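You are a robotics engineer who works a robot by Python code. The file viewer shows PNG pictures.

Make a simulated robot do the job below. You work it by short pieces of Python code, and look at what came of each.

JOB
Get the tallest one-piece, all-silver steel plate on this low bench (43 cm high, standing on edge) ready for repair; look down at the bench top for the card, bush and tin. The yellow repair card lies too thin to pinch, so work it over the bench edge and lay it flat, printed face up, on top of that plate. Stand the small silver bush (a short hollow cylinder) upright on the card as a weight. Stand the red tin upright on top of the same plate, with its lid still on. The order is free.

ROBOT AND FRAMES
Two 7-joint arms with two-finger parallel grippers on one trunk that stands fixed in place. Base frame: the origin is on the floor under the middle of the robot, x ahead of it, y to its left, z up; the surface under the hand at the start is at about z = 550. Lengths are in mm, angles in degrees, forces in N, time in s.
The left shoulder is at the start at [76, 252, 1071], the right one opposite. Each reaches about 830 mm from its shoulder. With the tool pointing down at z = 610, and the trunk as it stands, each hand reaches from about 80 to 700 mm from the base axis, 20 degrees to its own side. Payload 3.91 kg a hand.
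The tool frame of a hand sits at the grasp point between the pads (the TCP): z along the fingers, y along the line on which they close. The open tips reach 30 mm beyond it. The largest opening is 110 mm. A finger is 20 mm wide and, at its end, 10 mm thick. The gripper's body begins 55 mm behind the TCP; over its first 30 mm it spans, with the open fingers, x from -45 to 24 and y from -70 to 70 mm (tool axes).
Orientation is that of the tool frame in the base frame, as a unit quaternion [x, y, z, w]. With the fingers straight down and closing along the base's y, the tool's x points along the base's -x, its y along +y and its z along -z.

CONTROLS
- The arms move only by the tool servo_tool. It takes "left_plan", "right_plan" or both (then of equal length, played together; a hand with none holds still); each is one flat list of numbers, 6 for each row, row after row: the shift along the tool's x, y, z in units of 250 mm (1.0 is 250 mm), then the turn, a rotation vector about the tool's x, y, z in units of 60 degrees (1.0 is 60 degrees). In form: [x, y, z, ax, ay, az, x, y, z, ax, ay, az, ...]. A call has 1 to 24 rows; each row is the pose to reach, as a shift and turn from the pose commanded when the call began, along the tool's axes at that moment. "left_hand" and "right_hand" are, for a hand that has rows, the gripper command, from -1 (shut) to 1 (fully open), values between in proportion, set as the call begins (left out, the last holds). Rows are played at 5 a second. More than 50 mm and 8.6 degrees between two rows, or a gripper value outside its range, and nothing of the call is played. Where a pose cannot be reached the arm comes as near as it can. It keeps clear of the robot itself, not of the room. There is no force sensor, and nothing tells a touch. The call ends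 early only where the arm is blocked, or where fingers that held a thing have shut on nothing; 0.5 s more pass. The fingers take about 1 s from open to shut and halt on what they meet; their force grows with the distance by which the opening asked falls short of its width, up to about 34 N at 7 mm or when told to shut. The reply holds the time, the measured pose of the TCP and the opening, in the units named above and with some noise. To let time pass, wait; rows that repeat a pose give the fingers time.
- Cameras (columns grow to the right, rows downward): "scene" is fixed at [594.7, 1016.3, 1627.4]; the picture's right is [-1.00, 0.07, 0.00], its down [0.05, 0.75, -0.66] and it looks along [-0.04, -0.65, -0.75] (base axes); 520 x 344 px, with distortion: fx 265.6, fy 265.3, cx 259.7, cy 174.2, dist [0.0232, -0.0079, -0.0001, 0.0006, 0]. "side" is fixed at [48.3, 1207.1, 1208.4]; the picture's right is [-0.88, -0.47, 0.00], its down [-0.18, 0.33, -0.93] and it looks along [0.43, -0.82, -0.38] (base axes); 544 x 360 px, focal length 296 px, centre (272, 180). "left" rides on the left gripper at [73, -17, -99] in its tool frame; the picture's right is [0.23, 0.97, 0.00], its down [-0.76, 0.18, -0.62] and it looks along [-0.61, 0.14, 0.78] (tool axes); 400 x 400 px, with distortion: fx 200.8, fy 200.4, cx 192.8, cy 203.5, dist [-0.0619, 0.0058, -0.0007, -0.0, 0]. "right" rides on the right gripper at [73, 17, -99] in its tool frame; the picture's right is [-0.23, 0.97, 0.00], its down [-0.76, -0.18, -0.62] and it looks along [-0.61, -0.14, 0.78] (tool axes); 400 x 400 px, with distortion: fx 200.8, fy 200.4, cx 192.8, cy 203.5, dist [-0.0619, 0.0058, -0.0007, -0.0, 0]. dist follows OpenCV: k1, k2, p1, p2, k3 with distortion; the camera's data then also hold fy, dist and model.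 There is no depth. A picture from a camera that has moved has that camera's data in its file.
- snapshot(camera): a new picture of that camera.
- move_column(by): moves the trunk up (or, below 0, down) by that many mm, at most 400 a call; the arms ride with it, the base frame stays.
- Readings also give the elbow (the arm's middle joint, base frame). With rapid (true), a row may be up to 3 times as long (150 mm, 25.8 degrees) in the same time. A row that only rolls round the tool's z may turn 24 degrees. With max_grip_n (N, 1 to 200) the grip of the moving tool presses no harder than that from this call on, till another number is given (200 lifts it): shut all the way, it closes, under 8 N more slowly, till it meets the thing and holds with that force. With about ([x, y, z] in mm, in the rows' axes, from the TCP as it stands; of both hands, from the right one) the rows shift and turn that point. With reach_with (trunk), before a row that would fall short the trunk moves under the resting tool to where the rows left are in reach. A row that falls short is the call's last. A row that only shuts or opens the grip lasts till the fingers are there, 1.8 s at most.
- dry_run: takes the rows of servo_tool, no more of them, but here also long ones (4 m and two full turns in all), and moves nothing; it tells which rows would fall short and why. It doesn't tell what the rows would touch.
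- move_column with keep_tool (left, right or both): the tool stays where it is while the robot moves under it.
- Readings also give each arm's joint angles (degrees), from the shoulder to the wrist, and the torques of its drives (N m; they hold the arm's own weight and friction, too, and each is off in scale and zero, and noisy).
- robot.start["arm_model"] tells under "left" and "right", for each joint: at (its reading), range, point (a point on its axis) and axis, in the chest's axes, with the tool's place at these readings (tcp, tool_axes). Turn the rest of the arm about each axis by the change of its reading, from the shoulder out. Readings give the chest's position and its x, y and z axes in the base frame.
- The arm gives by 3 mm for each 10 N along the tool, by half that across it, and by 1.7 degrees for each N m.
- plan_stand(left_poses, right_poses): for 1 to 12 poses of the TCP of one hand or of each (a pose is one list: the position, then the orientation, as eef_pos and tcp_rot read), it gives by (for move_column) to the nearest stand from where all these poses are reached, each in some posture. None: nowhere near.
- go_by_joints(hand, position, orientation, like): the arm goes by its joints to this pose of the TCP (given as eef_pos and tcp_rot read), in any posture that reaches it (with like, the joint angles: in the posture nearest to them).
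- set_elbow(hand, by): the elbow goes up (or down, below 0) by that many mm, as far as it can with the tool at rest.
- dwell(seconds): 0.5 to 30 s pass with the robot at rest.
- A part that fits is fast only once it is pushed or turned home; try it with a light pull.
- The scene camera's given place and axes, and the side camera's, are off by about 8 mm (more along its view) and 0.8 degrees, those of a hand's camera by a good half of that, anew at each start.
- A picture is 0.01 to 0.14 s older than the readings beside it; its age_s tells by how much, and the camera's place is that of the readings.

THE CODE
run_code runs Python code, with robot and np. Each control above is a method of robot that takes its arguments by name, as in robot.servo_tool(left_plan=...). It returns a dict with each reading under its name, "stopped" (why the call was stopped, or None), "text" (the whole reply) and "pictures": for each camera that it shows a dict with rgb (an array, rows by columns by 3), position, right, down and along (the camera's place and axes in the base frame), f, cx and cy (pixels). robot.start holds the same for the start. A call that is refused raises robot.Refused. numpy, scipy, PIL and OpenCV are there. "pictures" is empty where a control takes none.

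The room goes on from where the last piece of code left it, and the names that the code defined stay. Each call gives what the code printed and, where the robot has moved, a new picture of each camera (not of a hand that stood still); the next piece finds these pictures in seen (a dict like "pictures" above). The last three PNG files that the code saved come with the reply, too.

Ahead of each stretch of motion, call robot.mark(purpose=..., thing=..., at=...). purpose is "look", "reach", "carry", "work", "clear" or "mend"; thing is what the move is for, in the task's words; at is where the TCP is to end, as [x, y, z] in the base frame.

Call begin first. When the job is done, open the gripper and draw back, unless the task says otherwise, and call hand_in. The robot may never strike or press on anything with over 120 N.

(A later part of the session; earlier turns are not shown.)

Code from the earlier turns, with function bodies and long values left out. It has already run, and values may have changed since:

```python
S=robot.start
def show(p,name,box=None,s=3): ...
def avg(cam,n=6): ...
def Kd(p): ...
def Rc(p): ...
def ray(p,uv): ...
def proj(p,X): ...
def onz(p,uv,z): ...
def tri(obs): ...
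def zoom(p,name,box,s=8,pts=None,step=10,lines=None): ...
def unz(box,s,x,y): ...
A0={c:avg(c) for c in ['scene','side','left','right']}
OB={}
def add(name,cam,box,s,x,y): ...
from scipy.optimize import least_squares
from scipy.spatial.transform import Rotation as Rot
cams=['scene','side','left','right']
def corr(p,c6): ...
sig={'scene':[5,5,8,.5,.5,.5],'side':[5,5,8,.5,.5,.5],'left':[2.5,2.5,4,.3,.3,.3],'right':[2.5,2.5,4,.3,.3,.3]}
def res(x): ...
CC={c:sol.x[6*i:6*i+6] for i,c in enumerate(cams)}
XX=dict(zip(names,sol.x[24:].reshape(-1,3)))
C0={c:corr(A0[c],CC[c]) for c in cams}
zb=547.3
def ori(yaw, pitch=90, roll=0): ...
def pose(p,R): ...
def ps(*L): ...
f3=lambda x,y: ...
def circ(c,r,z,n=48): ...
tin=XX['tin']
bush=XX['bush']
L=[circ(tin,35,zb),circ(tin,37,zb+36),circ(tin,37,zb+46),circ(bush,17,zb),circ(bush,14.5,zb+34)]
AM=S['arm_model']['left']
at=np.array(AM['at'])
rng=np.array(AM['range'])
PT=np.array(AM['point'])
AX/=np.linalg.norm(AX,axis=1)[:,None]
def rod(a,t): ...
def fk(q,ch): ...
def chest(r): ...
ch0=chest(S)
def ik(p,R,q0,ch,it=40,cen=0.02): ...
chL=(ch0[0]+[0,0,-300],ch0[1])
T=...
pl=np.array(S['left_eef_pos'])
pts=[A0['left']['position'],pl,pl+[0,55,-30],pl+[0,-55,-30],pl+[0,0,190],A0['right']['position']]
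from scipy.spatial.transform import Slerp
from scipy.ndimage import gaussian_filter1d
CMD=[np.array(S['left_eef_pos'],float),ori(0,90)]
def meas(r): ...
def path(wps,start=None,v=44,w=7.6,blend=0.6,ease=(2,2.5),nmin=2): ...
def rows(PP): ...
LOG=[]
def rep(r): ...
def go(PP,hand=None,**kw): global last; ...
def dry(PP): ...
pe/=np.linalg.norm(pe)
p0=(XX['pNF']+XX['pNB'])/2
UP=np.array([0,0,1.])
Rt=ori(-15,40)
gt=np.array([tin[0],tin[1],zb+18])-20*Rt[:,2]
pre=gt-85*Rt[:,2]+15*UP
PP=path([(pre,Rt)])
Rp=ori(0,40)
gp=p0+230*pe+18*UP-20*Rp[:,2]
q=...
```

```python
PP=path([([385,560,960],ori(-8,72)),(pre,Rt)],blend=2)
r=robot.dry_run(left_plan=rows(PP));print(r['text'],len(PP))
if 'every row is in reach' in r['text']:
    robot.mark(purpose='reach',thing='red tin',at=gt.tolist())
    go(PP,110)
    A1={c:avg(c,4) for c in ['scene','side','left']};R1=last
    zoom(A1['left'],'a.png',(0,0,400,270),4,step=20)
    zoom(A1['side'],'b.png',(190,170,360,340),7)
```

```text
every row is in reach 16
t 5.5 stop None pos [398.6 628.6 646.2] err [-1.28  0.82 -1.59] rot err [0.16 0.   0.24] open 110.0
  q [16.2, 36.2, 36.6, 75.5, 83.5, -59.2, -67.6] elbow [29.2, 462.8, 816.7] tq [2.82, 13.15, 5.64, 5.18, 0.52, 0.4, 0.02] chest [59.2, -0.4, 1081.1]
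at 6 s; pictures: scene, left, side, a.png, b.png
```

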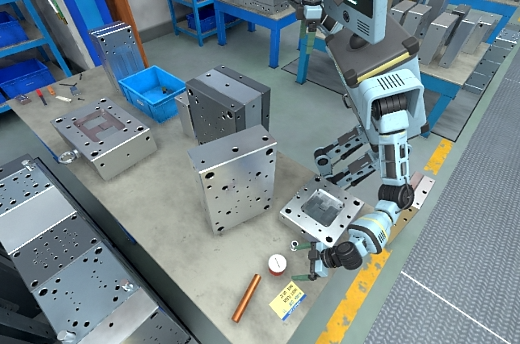

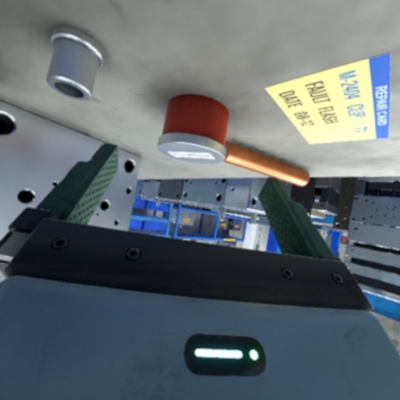

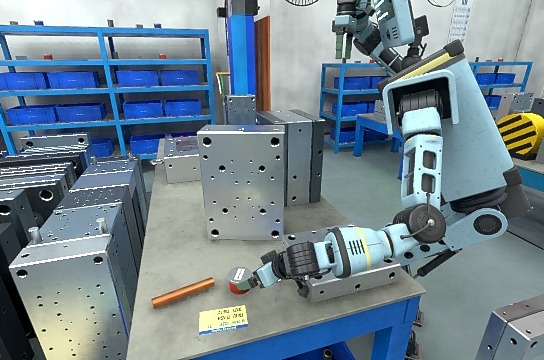

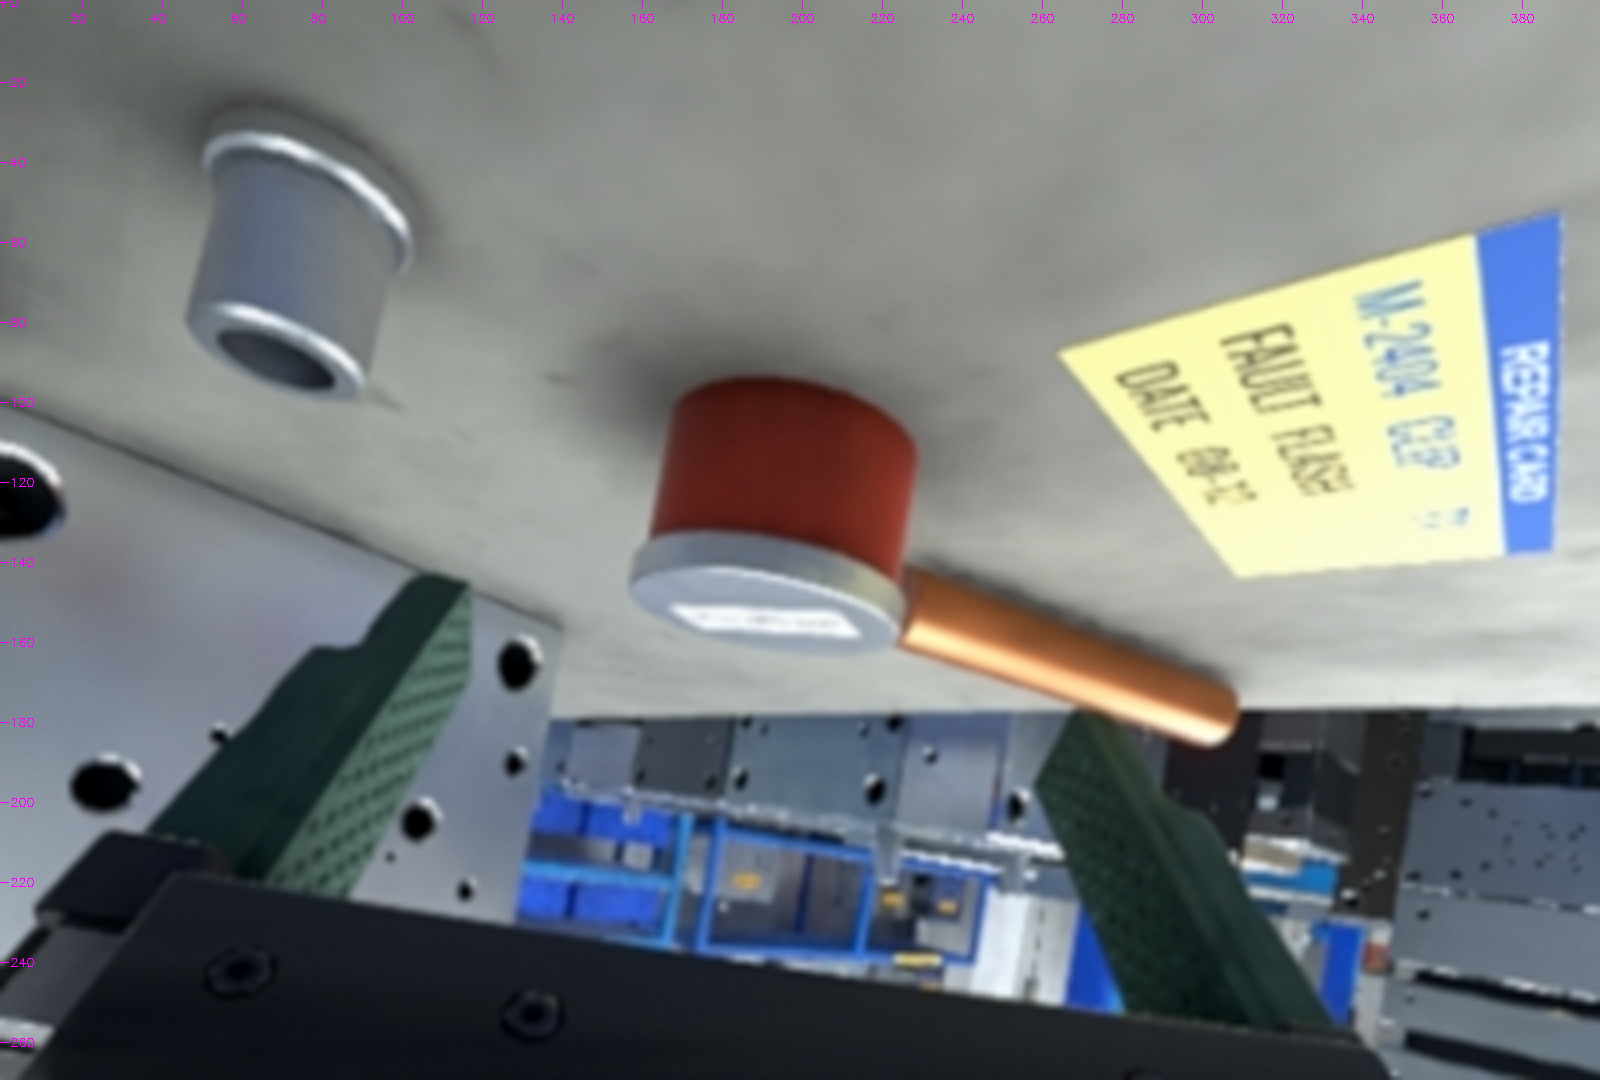

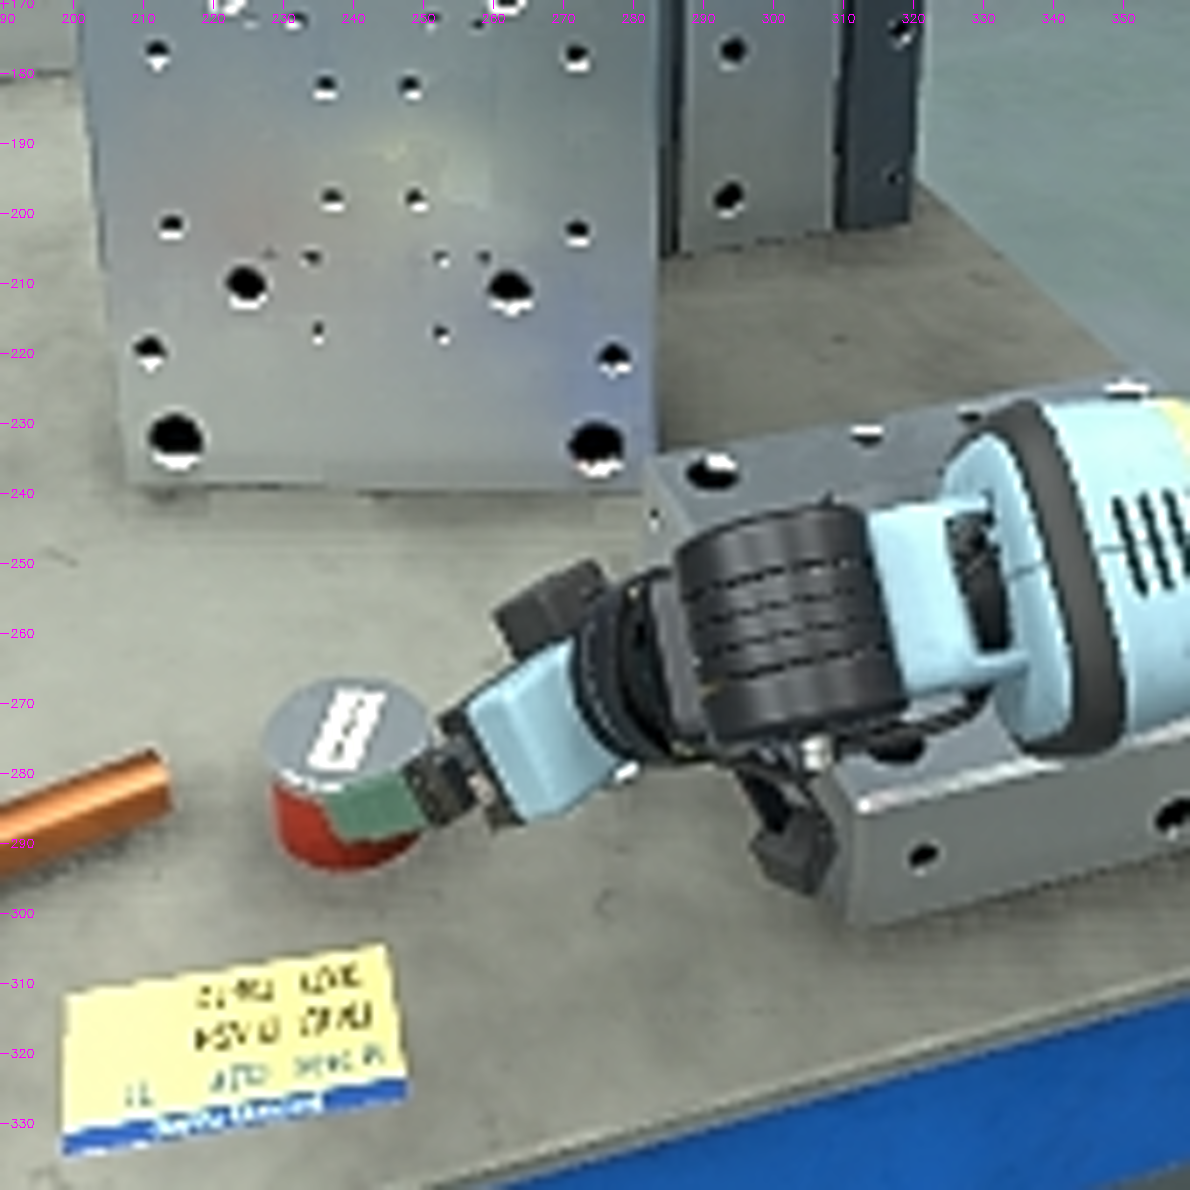

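```python
V={c:(A0[c],c) for c in cams};V['L1']=(A1['left'],'left')
b=(0,0);s=4
for n,x,y in [('cA',1056,354),('cB',1564,209),('cC',1555,551),('cD',1238,578),('f3',518,663)]: add(n,'L1',b,s,x,y)
zoom(A1['left'],'a.png',(145,85,240,172),12,step=5)
zoom(A1['left'],'b.png',(35,15,115,108),11,step=5)
p,R=meas(R1)
C1={c:corr(A1[c],CC[c]) for c in A1}
pts=[A1['left']['position'],p+R@[0,55,30],p+R@[0,-55,30]]
zoom(C1['scene'],'c.png',(280,220,380,300),12,pts=proj(C1['scene'],pts))
for q in [(750,865),(820,895),(835,840),(810,805),(740,770)]:
    o,v=ray(C1['side'],unz((190,170),7,*q));o=R.T@(o-p);v=R.T@v
    print([ (o+v*(yy-o[1])/v[1]).round() for yy in (0,-17,-40)])
```

```text
[array([  80.,   -0., -114.]), array([ 87., -17., -92.]), array([ 97., -40., -62.])]
[array([  95.,    0., -141.]), array([ 103.,  -17., -120.]), array([113., -40., -91.])]
[array([  77.,    0., -163.]), array([  84.,  -17., -142.]), array([  94.,  -40., -115.])]
[array([  64.,    0., -160.]), array([  70.,  -17., -139.]), array([  79.,  -40., -112.])]
[array([  46.,    0., -135.]), array([  52.,  -17., -113.]), array([ 60., -40., -84.])]
at 6 s; pictures: a.png, b.png, c.png
```

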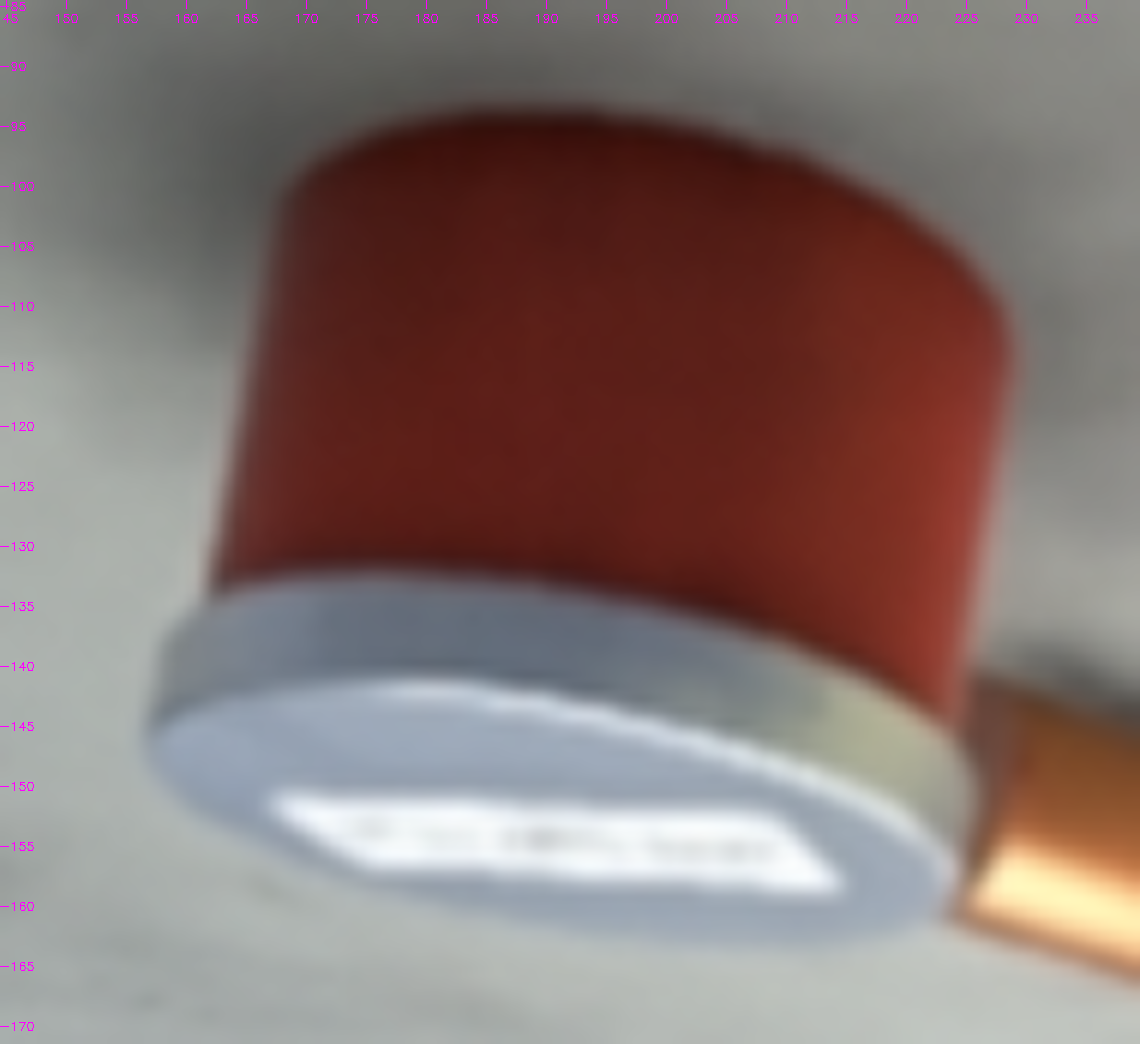

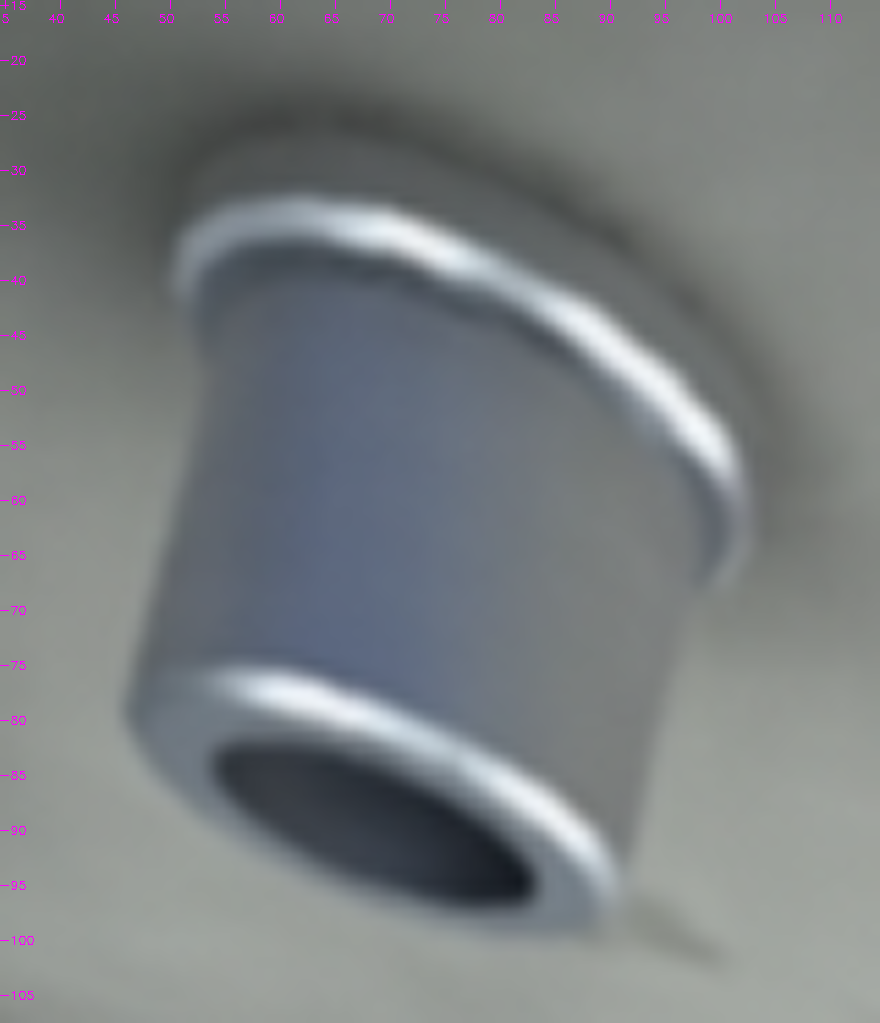

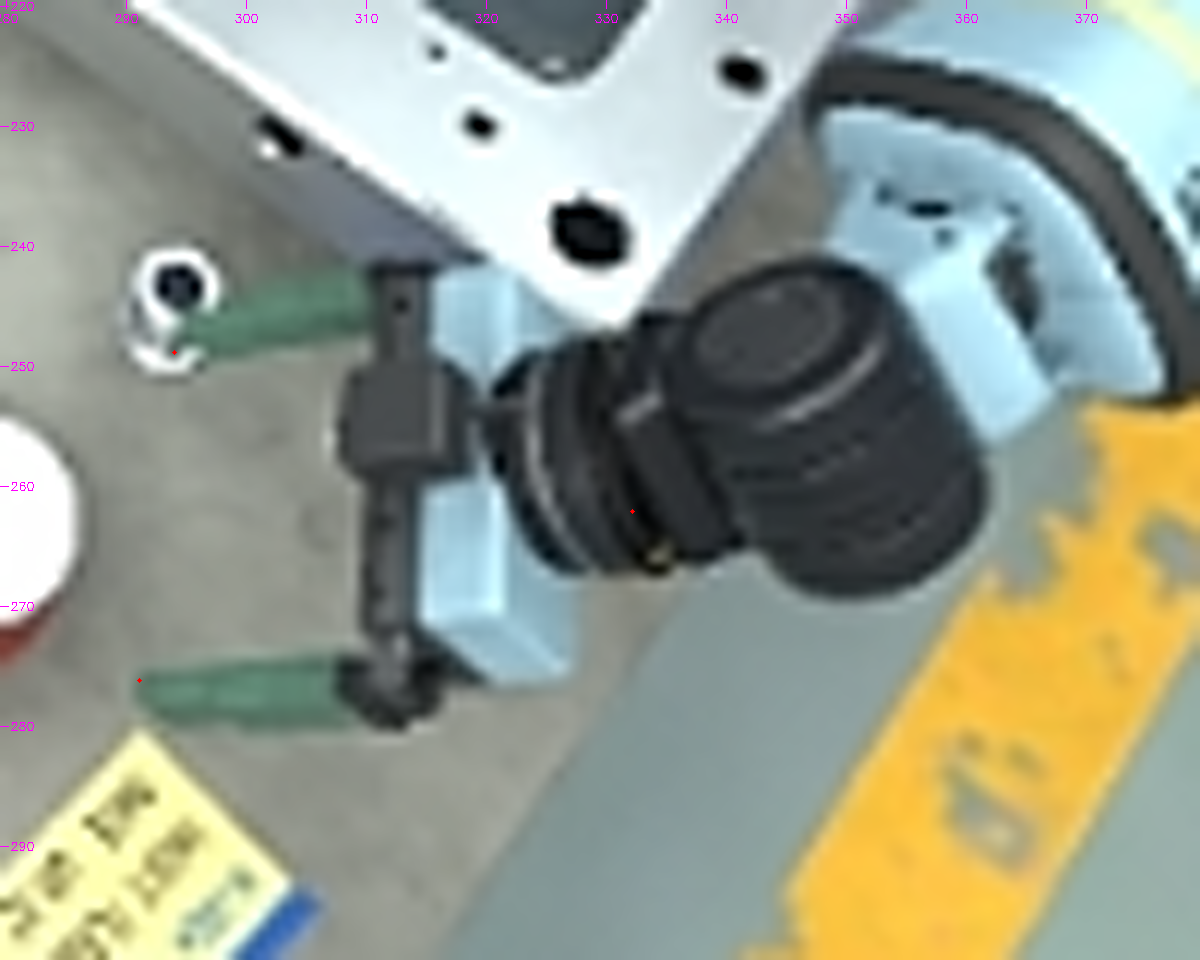

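```python
CE=[]  # (view, circle, uv)
def addc(view,c,box,s,pts):
    for q in pts: CE.append((view,c,unz(box,s,*q)))
addc('L1','tinbot',(145,85),12,[(330,158),(400,122),(500,108),(600,110),(700,125),(800,155),(900,203),(980,275)])
addc('L1','lidbot',(145,85),12,[(190,612),(250,585),(380,568),(500,577),(650,603),(800,652),(920,712)])
addc('L1','lidtop',(145,85),12,[(165,785),(250,845),(400,898),(600,937),(800,950),(900,935),(250,697),(400,680),(600,703),(800,768),(920,835)])
addc('L1','bushhole',(35,15),11,[(212,770),(290,741),(400,766),(500,828),(537,880),(480,908),(380,887),(270,833)])
addc('L1','bushtop',(35,15),11,[(124,712),(170,785),(280,862),(420,918),(540,937),(610,915)])
CIR={'tinbot':('tin',35,547.3),'lidbot':('tin',37,585),'lidtop':('tin',37,593),'bushhole':('bush',10,581),'bushtop':('bush',15,581)}
# points fixed in the tool frame: (view, reading, tool point, uv, sigma)
TP=[('L1',R1,[10,-55,31],unz((0,0),4,470,583),2),('L1',R1,[-10,-55,31],unz((0,0),4,470,683),2),('L1',R1,[10,55,31],unz((0,0),4,1073,709),2),('L1',R1,[-10,55,31],unz((0,0),4,1037,778),2),
('side',S,[0,58,31],unz((280,0),11,243,939),.6),('side',S,[0,-58,31],unz((280,0),11,415,909),.6),('scene',S,[0,63,30],unz((280,0),8,418,1090),.7),('scene',S,[0,-55,31],unz((280,0),8,340,879),.7),('side',R1,[0,63,30],unz((190,170),7,333,815),.8)]
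def BA():
    global CC,XX,CIRS,CV
    names=[n for n in OB if len(OB[n])>1];hv=[v for v in V if V[v][1] in('left','right')];cn=list(CIR)
    X0=np.array([XX[n] if n in XX else tri([(corr(V[v][0],CC[V[v][1]]),uv) for v,uv in OB[n].items()])[0] for n in names])
    def un(x):
        cc={c:x[6*i:6*i+6] for i,c in enumerate(cams)};k=24
        dv={v:x[k+6*i:k+6*i+6] for i,v in enumerate(hv)};k+=6*len(hv)
        ci={c:x[k+2*i:k+2*i+2] for i,c in enumerate(cn)};k+=2*len(cn)
        return cc,dv,ci,dict(zip(names,x[k:].reshape(-1,3))),{v:corr(p,cc[c]+dv.get(v,0)) for v,(p,c) in V.items()}
    def res(x):
        cc,dv,ci,X,C=un(x);r=[]
        for n in names:
            for v,uv in OB[n].items(): r+=list((proj(C[v],X[n])[0]-uv)/0.45)
        for c in cams: r+=list(cc[c]/sig[c])
        for v in hv: r+=list(dv[v]/[.7,.7,.7,.12,.12,.12])
        for g in (['cA','cB','cC','cD','benchNR'],['h1','h2','h3','h4','s1','s2','s3','s4'],['th1','th2','th3']):
            z=np.array([X[n][2] for n in g]); r+=list((z-z.mean())/0.4)
        r.append((ci['tinbot'][1]-X['cA'][2]+0.7)/0.4)
        for v,c,uv in CE:
            ce=X[CIR[c][0]];P=onz(C[v],uv,ci[c][1]);d_=P[:2]-ce[:2];d_/=np.linalg.norm(d_)
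            Q=np.r_[ce[:2]+d_*ci[c][0],ci[c][1]];a,b_=proj(C[v],[Q,Q+[-d_[1]*.1,d_[0]*.1,0]]);t=(b_-a)/np.linalg.norm(b_-a)
            r.append(((uv-a)@[-t[1],t[0]])/0.6)
        for v,rd,tp,uv,sg in TP:
            p,R=meas(rd);r+=list((proj(C[v],p+R@tp)[0]-uv)/sg)
        return np.array(r)
    x0=np.r_[np.concatenate([CC[c] for c in cams]),np.zeros(6*len(hv)),np.ravel([CIR[c][1:] for c in cn]),X0.ravel()]
    sol=least_squares(res,x0,loss='soft_l1',max_nfev=25)
    CC,dv,CIRS,XX,CV=un(sol.x);print('cost',sol.cost,len(sol.fun));print(CC,dv,CIRS,sep='\n');print('tool pts',sol.fun[-2*len(TP):])
    for n in ['cA','cB','cC','cD','bush','tin','pNF','pNB','pFB','pFF','th1','th2','th3']: print(n,XX[n])
BA()
```

```text
cost 24.640407223518864 293
{'scene': array([-0.5 , -1.13, -4.37, -0.71,  0.91, -0.02]), 'side': array([-4.11,  1.13,  1.13, -0.12,  0.25,  0.51]), 'left': array([-1.5 ,  0.  , -3.15, -0.8 ,  0.36,  0.39]), 'right': array([ 1.95,  2.12,  2.18, -0.27, -0.29, -0.31])}
{'left': array([-0.12,  0.07, -0.08, -0.07,  0.03,  0.01]), 'right': array([ 0.12,  0.13,  0.06, -0.03, -0.03, -0.04]), 'L1': array([ 0.02, -0.07,  0.  ,  0.01,  0.01,  0.03])}
{'tinbot': array([ 32.97, 548.26]), 'lidbot': array([ 35.74, 587.03]), 'lidtop': array([ 36.47, 596.25]), 'bushhole': array([  9.7 , 583.53]), 'bushtop': array([ 14.55, 582.91])}
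tool pts [ 1.2  -0.06  1.1  -0.15 -0.44 -0.54 -1.36  0.93  0.1   0.17 -0.33 -0.49
 -0.03 -1.04 -0.01  0.04  0.38  0.39]
cA [429.51 665.03 548.96]
cB [381.   724.62 549.02]
cC [481.32 806.15 548.62]
cD [530.   746.65 548.89]
bush [397.97 525.87 582.77]
tin [482.61 607.76 594.83]
pNF [473.66 317.67 977.05]
pNB [523.18 209.33 976.05]
pFB [790.21 339.74 977.41]
pFF [741.78 441.76 977.4 ]
th1 [514.43 296.66 977.92]
th2 [623.53 346.02 977.89]
th3 [733.49 397.2  977.89]
at 6 s; pictures: none, as the robot has not moved
```

```python
zb=548.4;tin=XX['tin'];bush=XX['bush']
Rt=ori(-15,35);gt=np.array([tin[0],tin[1],zb+17.5])-20*Rt[:,2]
off=np.array([1.2,-0.7,1.4])
robot.mark(purpose='reach',thing='red tin',at=gt.tolist())
go(path([(gt+off,Rt)],v=28,ease=(1,3)))
A2={c:avg(c,3) for c in ['side','left']};R2=last
p,R=meas(last);print('target',gt,'lowest tip corner',p+R@[10,0,31])
zoom(A2['left'],'a.png',(0,0,400,270),4,step=20)
zoom(A2['side'],'b.png',(190,220,340,340),7)
```

```text
t 7.2 stop None pos [467.8 611.4 578.5] err [-0.18  0.1  -0.27] rot err [-0.03 -0.2  -0.43] open 110.0
  q [35.3, 32.7, 29.2, 50.8, 86.1, -55.1, -86.5] elbow [118.5, 444.4, 801.6] tq [6.73, 12.81, 3.56, 5.42, 0.56, 0.14, 0.03] chest [59.2, -0.4, 1081.1]
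target [466.78 612.   577.37] lowest tip corner [486.84 606.16 552.6 ]
at 7 s; pictures: scene, left, side, a.png, b.png
```

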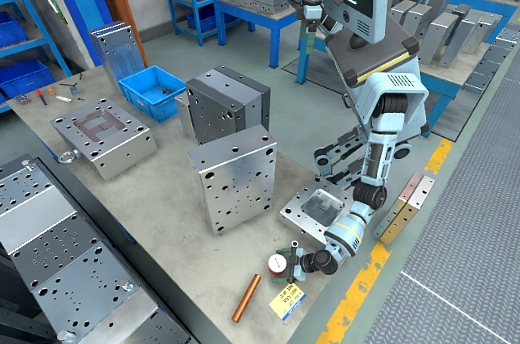

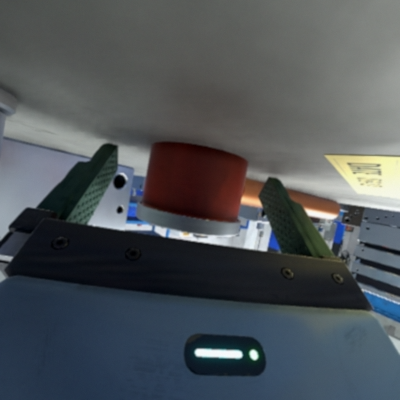

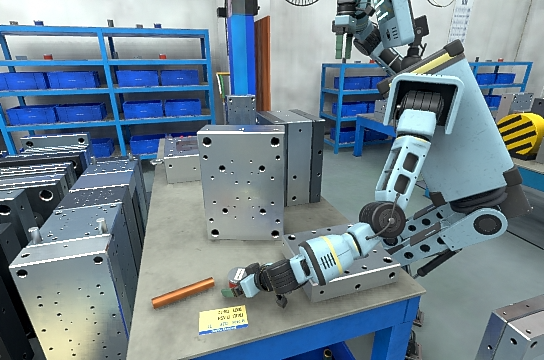

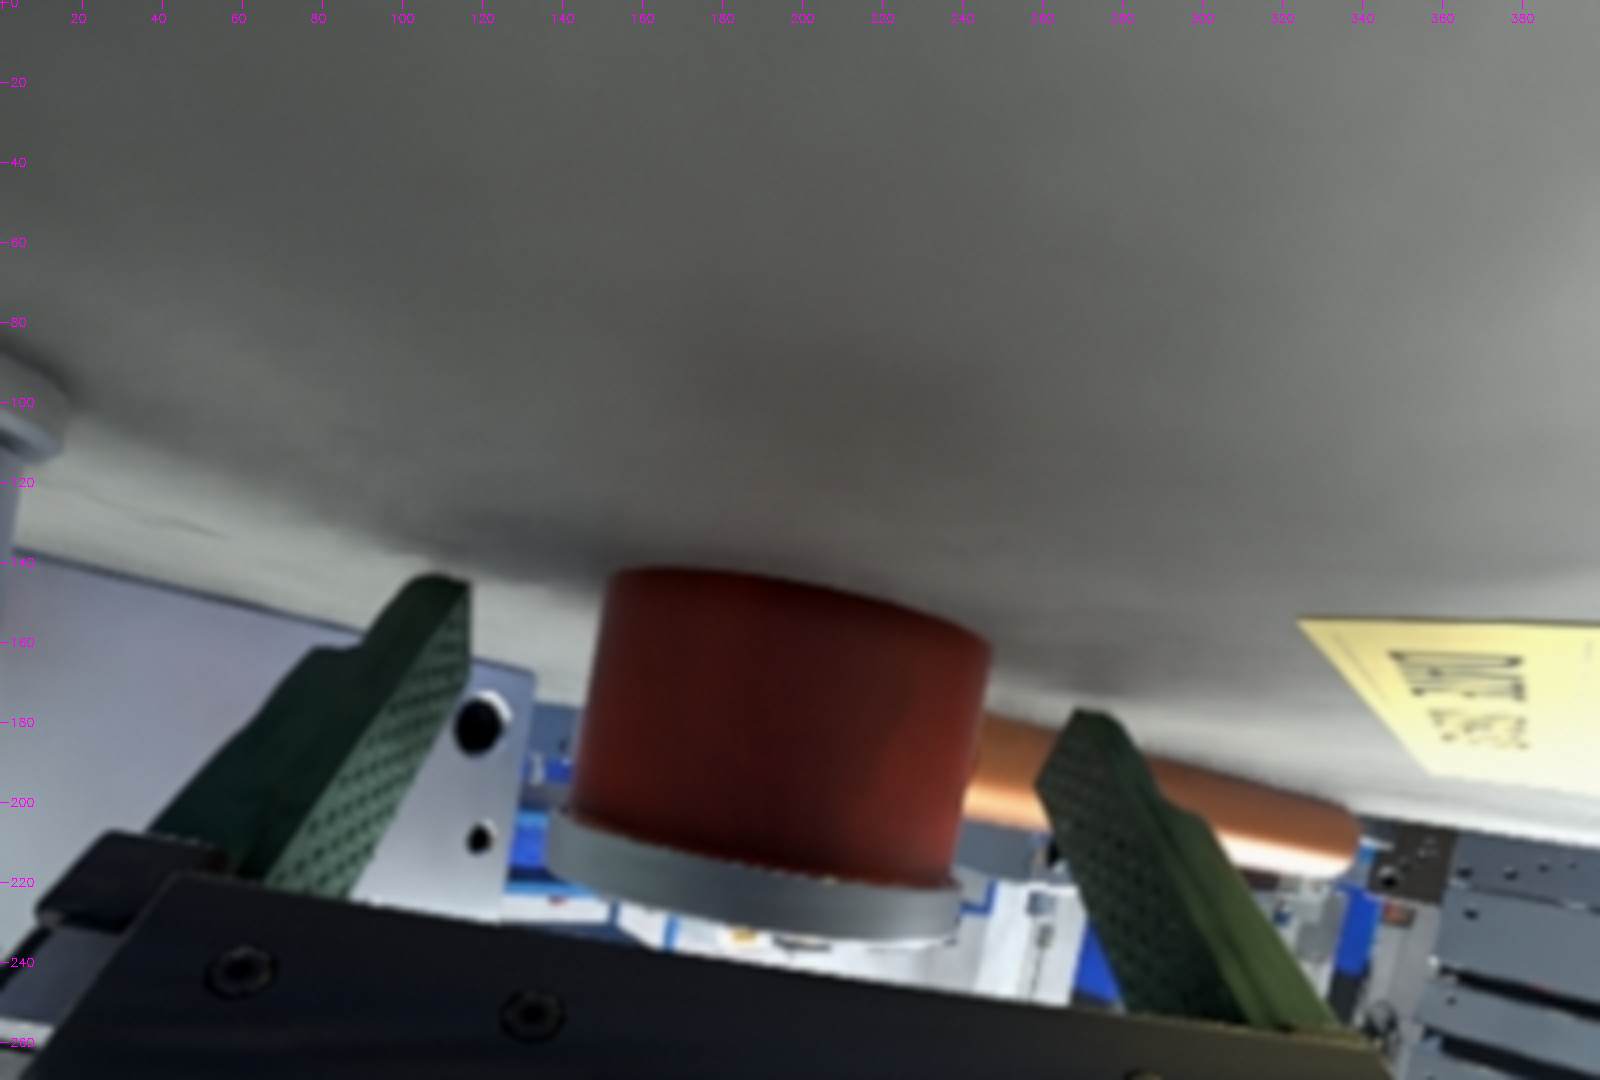

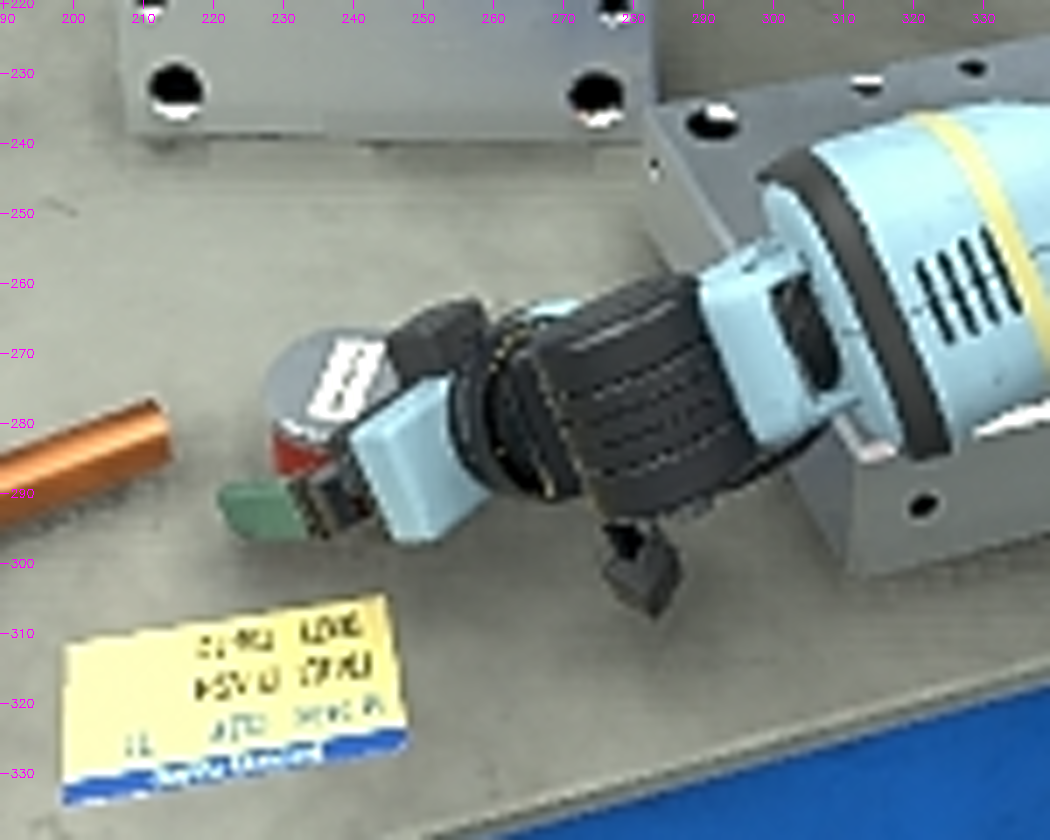

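```python
V['L2']=(A2['left'],'left')
for n,x,y in [('cA',1296,620),('cD',1430,776),('f3',483,723)]: add(n,'L2',(0,0),4,x,y)
addc('L2','tinbot',(0,0),4,[(630,569),(700,566),(800,580),(900,603),(970,630)])
addc('L2','lidbot',(0,0),4,[(580,818),(650,843),(750,868),(850,884),(930,889)])
addc('L2','lidtop',(0,0),4,[(570,878),(650,905),(750,928),(850,940),(930,938)])
TP.append(('side',R2,[0,63,30],unz((190,220),7,224,511),.8))
BA()
p,R=meas(R2);t=XX['tin'].copy();t[2]=CIRS['tinbot'][1]+18;print('tin axis in tool',R.T@(t-p))
```

```text
cost 32.23701786501887 322
{'scene': array([-0.16, -1.08, -3.45, -0.7 ,  0.92, -0.07]), 'side': array([-3.82,  1.01,  1.99, -0.11,  0.25,  0.46]), 'left': array([-1.34, -0.12, -3.39, -0.78,  0.36,  0.33]), 'right': array([ 2.02,  2.18,  2.25, -0.26, -0.26, -0.34])}
{'left': array([-0.08,  0.1 , -0.06, -0.08,  0.04,  0.01]), 'right': array([ 0.13,  0.13,  0.06, -0.03, -0.03, -0.04]), 'L1': array([-0.18,  0.25,  0.08,  0.01, -0.02,  0.1 ]), 'L2': array([ 0.17, -0.4 , -0.09,  0.02,  0.02, -0.06])}
{'tinbot': array([ 33.63, 549.1 ]), 'lidbot': array([ 36.69, 587.85]), 'lidtop': array([ 36.13, 596.29]), 'bushhole': array([  9.69, 583.74]), 'bushtop': array([ 14.54, 583.12])}
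tool pts [ 1.34 -0.13  1.24 -0.23 -0.4  -0.64 -1.3   0.83  0.09  0.14 -0.3  -0.49
 -0.05 -0.99 -0.01  0.04  0.1   0.58  0.19 -0.49]
cA [428.53 664.94 549.63]
cB [380.39 724.22 549.71]
cC [480.62 805.59 549.25]
cD [529.13 746.29 549.66]
bush [397.64 525.89 583.39]
tin [482.25 607.57 595.38]
pNF [473.46 317.81 977.18]
pNB [522.97 209.61 976.19]
pFB [789.63 340.   977.35]
pFF [741.2  441.88 977.35]
th1 [514.22 296.84 978.01]
th2 [623.13 346.22 977.97]
th3 [732.9  397.46 977.96]
tin axis in tool [ 0.83  0.14 18.78]
at 7 s; pictures: none, as the robot has not moved
```

```python
robot.mark(purpose='reach',thing='red tin',at=CMD[0].tolist())
go([tuple(CMD)],0)
R3=last;A3=avg('left',3)
zoom(A3,'a.png',(100,110,300,270),6)
Rp=ori(5,35)
pe=XX['pFF']-XX['pNF']+XX['pFB']-XX['pNB'];pe[2]=0;pe/=np.linalg.norm(pe);pn=np.array([-pe[1],pe[0],0])
zb=549.1;zp=978.5
p0=(XX['pNF']+XX['pNB'])/2;p0[2]=zp
gp=p0+232*pe+18*UP-19*Rp[:,2]
PP=path([(CMD[0]+[0,0,120],Rt),([490,570,1075],ori(-10,35)),(gp+35*UP,Rp)],blend=1.2,ease=(3,3))
for p,R in PP: print(p,(p-p0)@pn)
dry(PP)
```

```text
t 8.4 stop None pos [467.6 611.5 578.4] err [-0.38  0.2  -0.37] rot err [ 0.17 -0.17 -0.05] open 67.2
  q [35.3, 32.7, 29.2, 50.8, 86.1, -55.1, -86.7] elbow [119.8, 444.8, 802.3] tq [7.0, 12.59, 3.57, 5.39, 0.63, 0.08, 0.01] chest [59.1, -0.4, 1081.1]
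[468.   611.27 589.3 ] 326.79244600189287
[468.04 611.19 610.35] 326.7002422669925
[468.2  610.88 641.92] 326.3539814362563
[468.83 609.71 684.  ] 325.0272748265503
[470.17 607.2  726.  ] 322.1817643764776
[472.16 603.46 767.88] 317.9478557303843
[474.49 599.09 809.69] 313.00010552998646
[476.92 594.53 851.47] 307.8454052727049
[479.36 589.95 893.25] 302.6547799999314
[481.85 585.32 935.02] 297.4090071171493
[484.7  580.32 976.72] 291.6670303949424
[ 489.76  573.06 1017.84] 282.9375597648109
[ 504.31  556.27 1052.75] 261.51966269528754
[ 531.67  527.34 1064.44] 223.638850137843
[ 560.9   497.12 1063.02] 183.78622057259386
[ 590.09  467.07 1058.81] 144.11310654080282
[ 619.26  437.08 1054.15] 104.48866284283876
[ 648.43  407.08 1049.45] 64.86943404856329
[ 670.3   384.59 1045.93] 35.15515464166007
[ 684.88  369.59 1043.57] 15.345635037057729
[ 692.17  362.09 1042.4 ] 5.440875234756724
every row is in reach
at 8 s; pictures: scene, left, side, a.png
```

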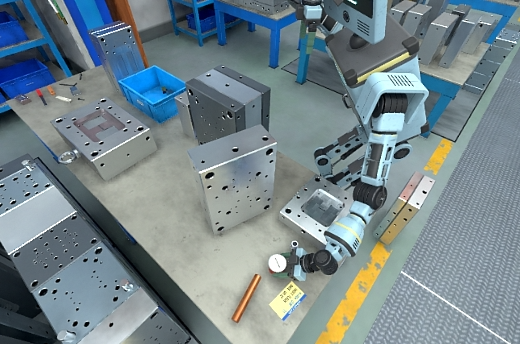

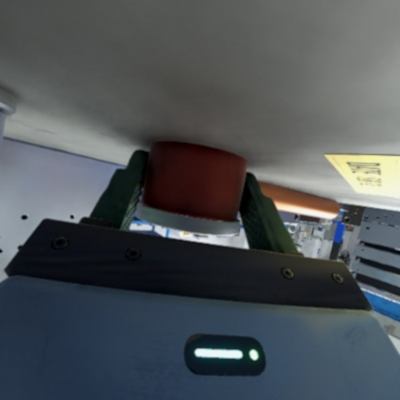

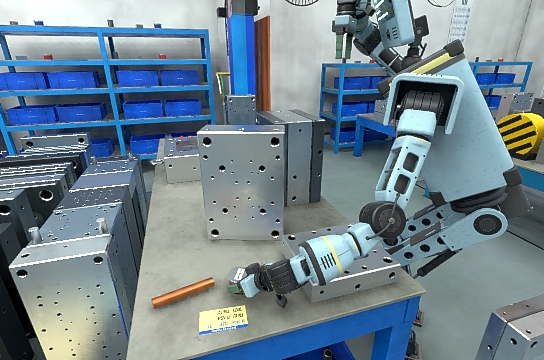

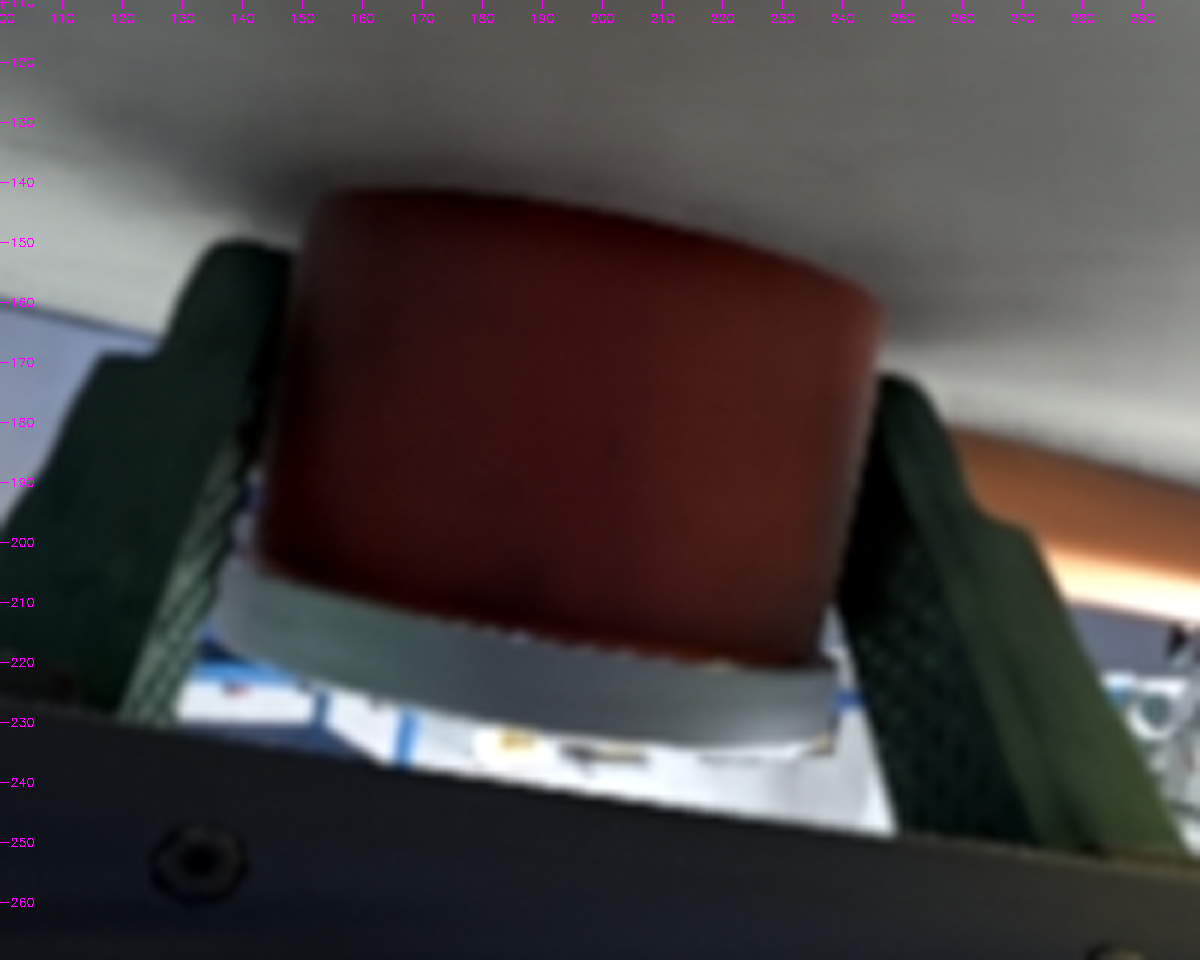

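```python
Rp=ori(-3,35)
gp=p0+232*pe+18.5*UP-19*Rp[:,2]
PP=path([(CMD[0]+[0,0,120],Rt),([520,560,1075],ori(-12,35)),(gp+35*UP,Rp)],blend=1.2,ease=(3,3))
r=robot.dry_run(left_plan=rows(PP));print(r['text'],len(PP))
if 'every row is in reach' in r['text']:
    robot.mark(purpose='carry',thing='red tin',at=gp.tolist())
    go(PP)
    A4={c:avg(c,3) for c in ['scene','side','left','right']};R4=last
    zoom(A4['left'],'a.png',(0,0,400,270),4,step=20)
    zoom(A4['side'],'b.png',(180,50,340,160),8)
    zoom(A4['scene'],'c.png',(170,80,320,190),8)
```

```text
every row is in reach 20
t 10.0 stop stopped in row 7 (left hand): the held thing left the tool; the commanded pose is now the measured one pos [479.2 600.2 775.6] err [-212.94  235.94 -267.3 ] rot err [ -0.06   0.42 -11.28] open 6.9
  q [22.5, 42.7, 33.8, 89.1, 78.1, -61.4, -45.2] elbow [62.9, 488.7, 834.2] tq [6.42, 13.04, 6.66, 4.43, 0.59, 0.71, -0.07] chest [59.0, -0.5, 1081.1]
clock: 10.0
left_eef_pos: [479.2, 600.2, 775.6]
left_tcp_rot: [0.11, 0.882, -0.058, 0.455]
left_opening: 6.9
left_joint angles: [22.5, 42.7, 33.8, 89.1, 78.1, -61.4, -45.2]
left_joint torques: [6.42, 13.04, 6.66, 4.43, 0.59, 0.71, -0.07]
left_elbow: [62.9, 488.7, 834.2]
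right_eef_pos: [358.8, 69.3, 1237.3]
right_tcp_rot: [-0.001, 1.0, 0.0, 0.001]
right_opening: 109.9
right_joint angles: [159.4, -4.0, -69.5, 70.7, -56.7, 115.3, -90.7]
right_joint torques: [14.46, 2.81, 5.78, -3.05, 0.13, -0.25, 0.26]
right_elbow: [328.7, -203.3, 1280.2]
left joints allow a turn about the tool's z of: [120.0, -320.0]
trunk travel left (down, up): [-334.0, 181.0]
chest position: [59.0, -0.5, 1081.1]
chest axes: [[0.8505, 0.0001, -0.5261], [0.0, 1.0, 0.0001], [0.5261, -0.0001, 0.8505]]
stopped in row 7 (left hand): the held thing left the tool; the commanded pose is now the measured one
Traceback (most recent call last):
  File "code17", line 8, in <module>
    go(PP)
    ~~^^^^
  File "code10", line 42, in go
    if r['stopped'] or np.linalg.norm(meas(r)[0]-CMD[0])>6: print(r['text']); raise RuntimeError('stopped')
                                                                              ^^^^^^^^^^^^^^^^^^^^^^^^^^^^^
RuntimeError: stopped
at 10 s; pictures: scene, left, side
```

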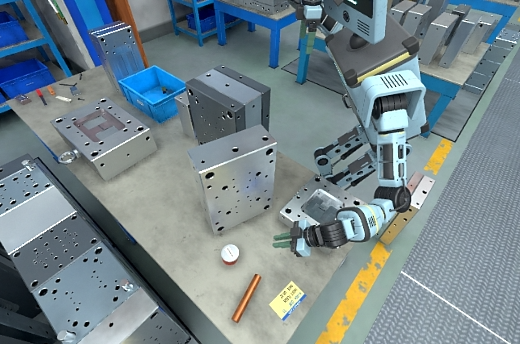

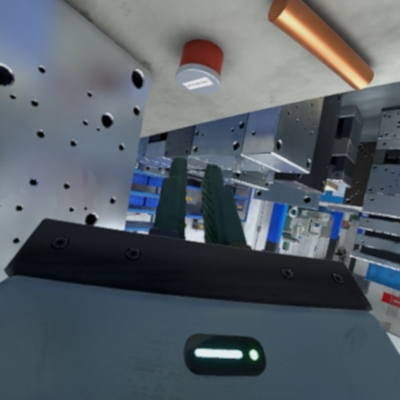

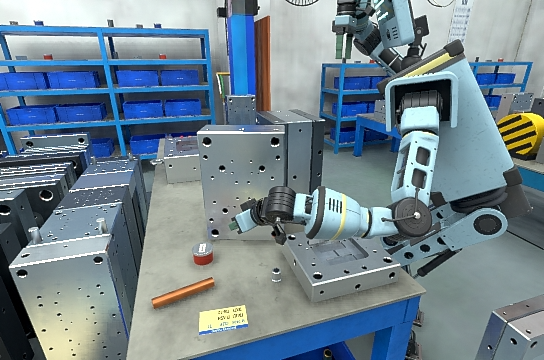

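```python
CMD[0],CMD[1]=meas(last)
A4={c:avg(c,4) for c in ['scene','side','left','right']};R4=robot.snapshot(camera='left');rep(R4)
C4={c:corr(A4[c],CC[c]) for c in A4}
zoom(A4['left'],'a.png',(160,25,240,110),12,step=5)
zoom(A4['side'],'b.png',(140,225,310,340),8)
zoom(A4['scene'],'c.png',(205,225,325,330),10)
```

```text
Traceback (most recent call last):
  File "code18", line 3, in <module>
    A4={c:avg(c,4) for c in ['scene','side','left','right']};R4=robot.snapshot(camera='left');rep(R4)
                                                                                              ~~~^^^^
  File "code10", line 32, in rep
    p,R=meas(r)
        ~~~~^^^
  File "code10", line 5, in meas
    def meas(r): return np.array(r['left_eef_pos'],float),Rot.from_quat(r['left_tcp_rot']).as_matrix()
                                 ~^^^^^^^^^^^^^^^^
KeyError: 'left_eef_pos'
at 10 s; pictures: none, as the robot has not moved
```

```python
print(R4['text']);R4=last
C4={c:corr(A4[c],CC[c]) for c in A4}
p,R=meas(R4);print(R.T@(A4['left']['position']-p), meas(R2)[1].T@(A2['left']['position']-meas(R2)[0]))
zoom(A4['left'],'a.png',(160,25,240,110),12,step=5)
zoom(A4['side'],'b.png',(140,225,310,340),8)
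zoom(A4['scene'],'c.png',(205,225,325,330),10)
```

```text
taken
[ 76.13 -16.19 -98.57] [ 73.14 -18.75 -98.76]
at 10 s; pictures: a.png, b.png, c.png
```

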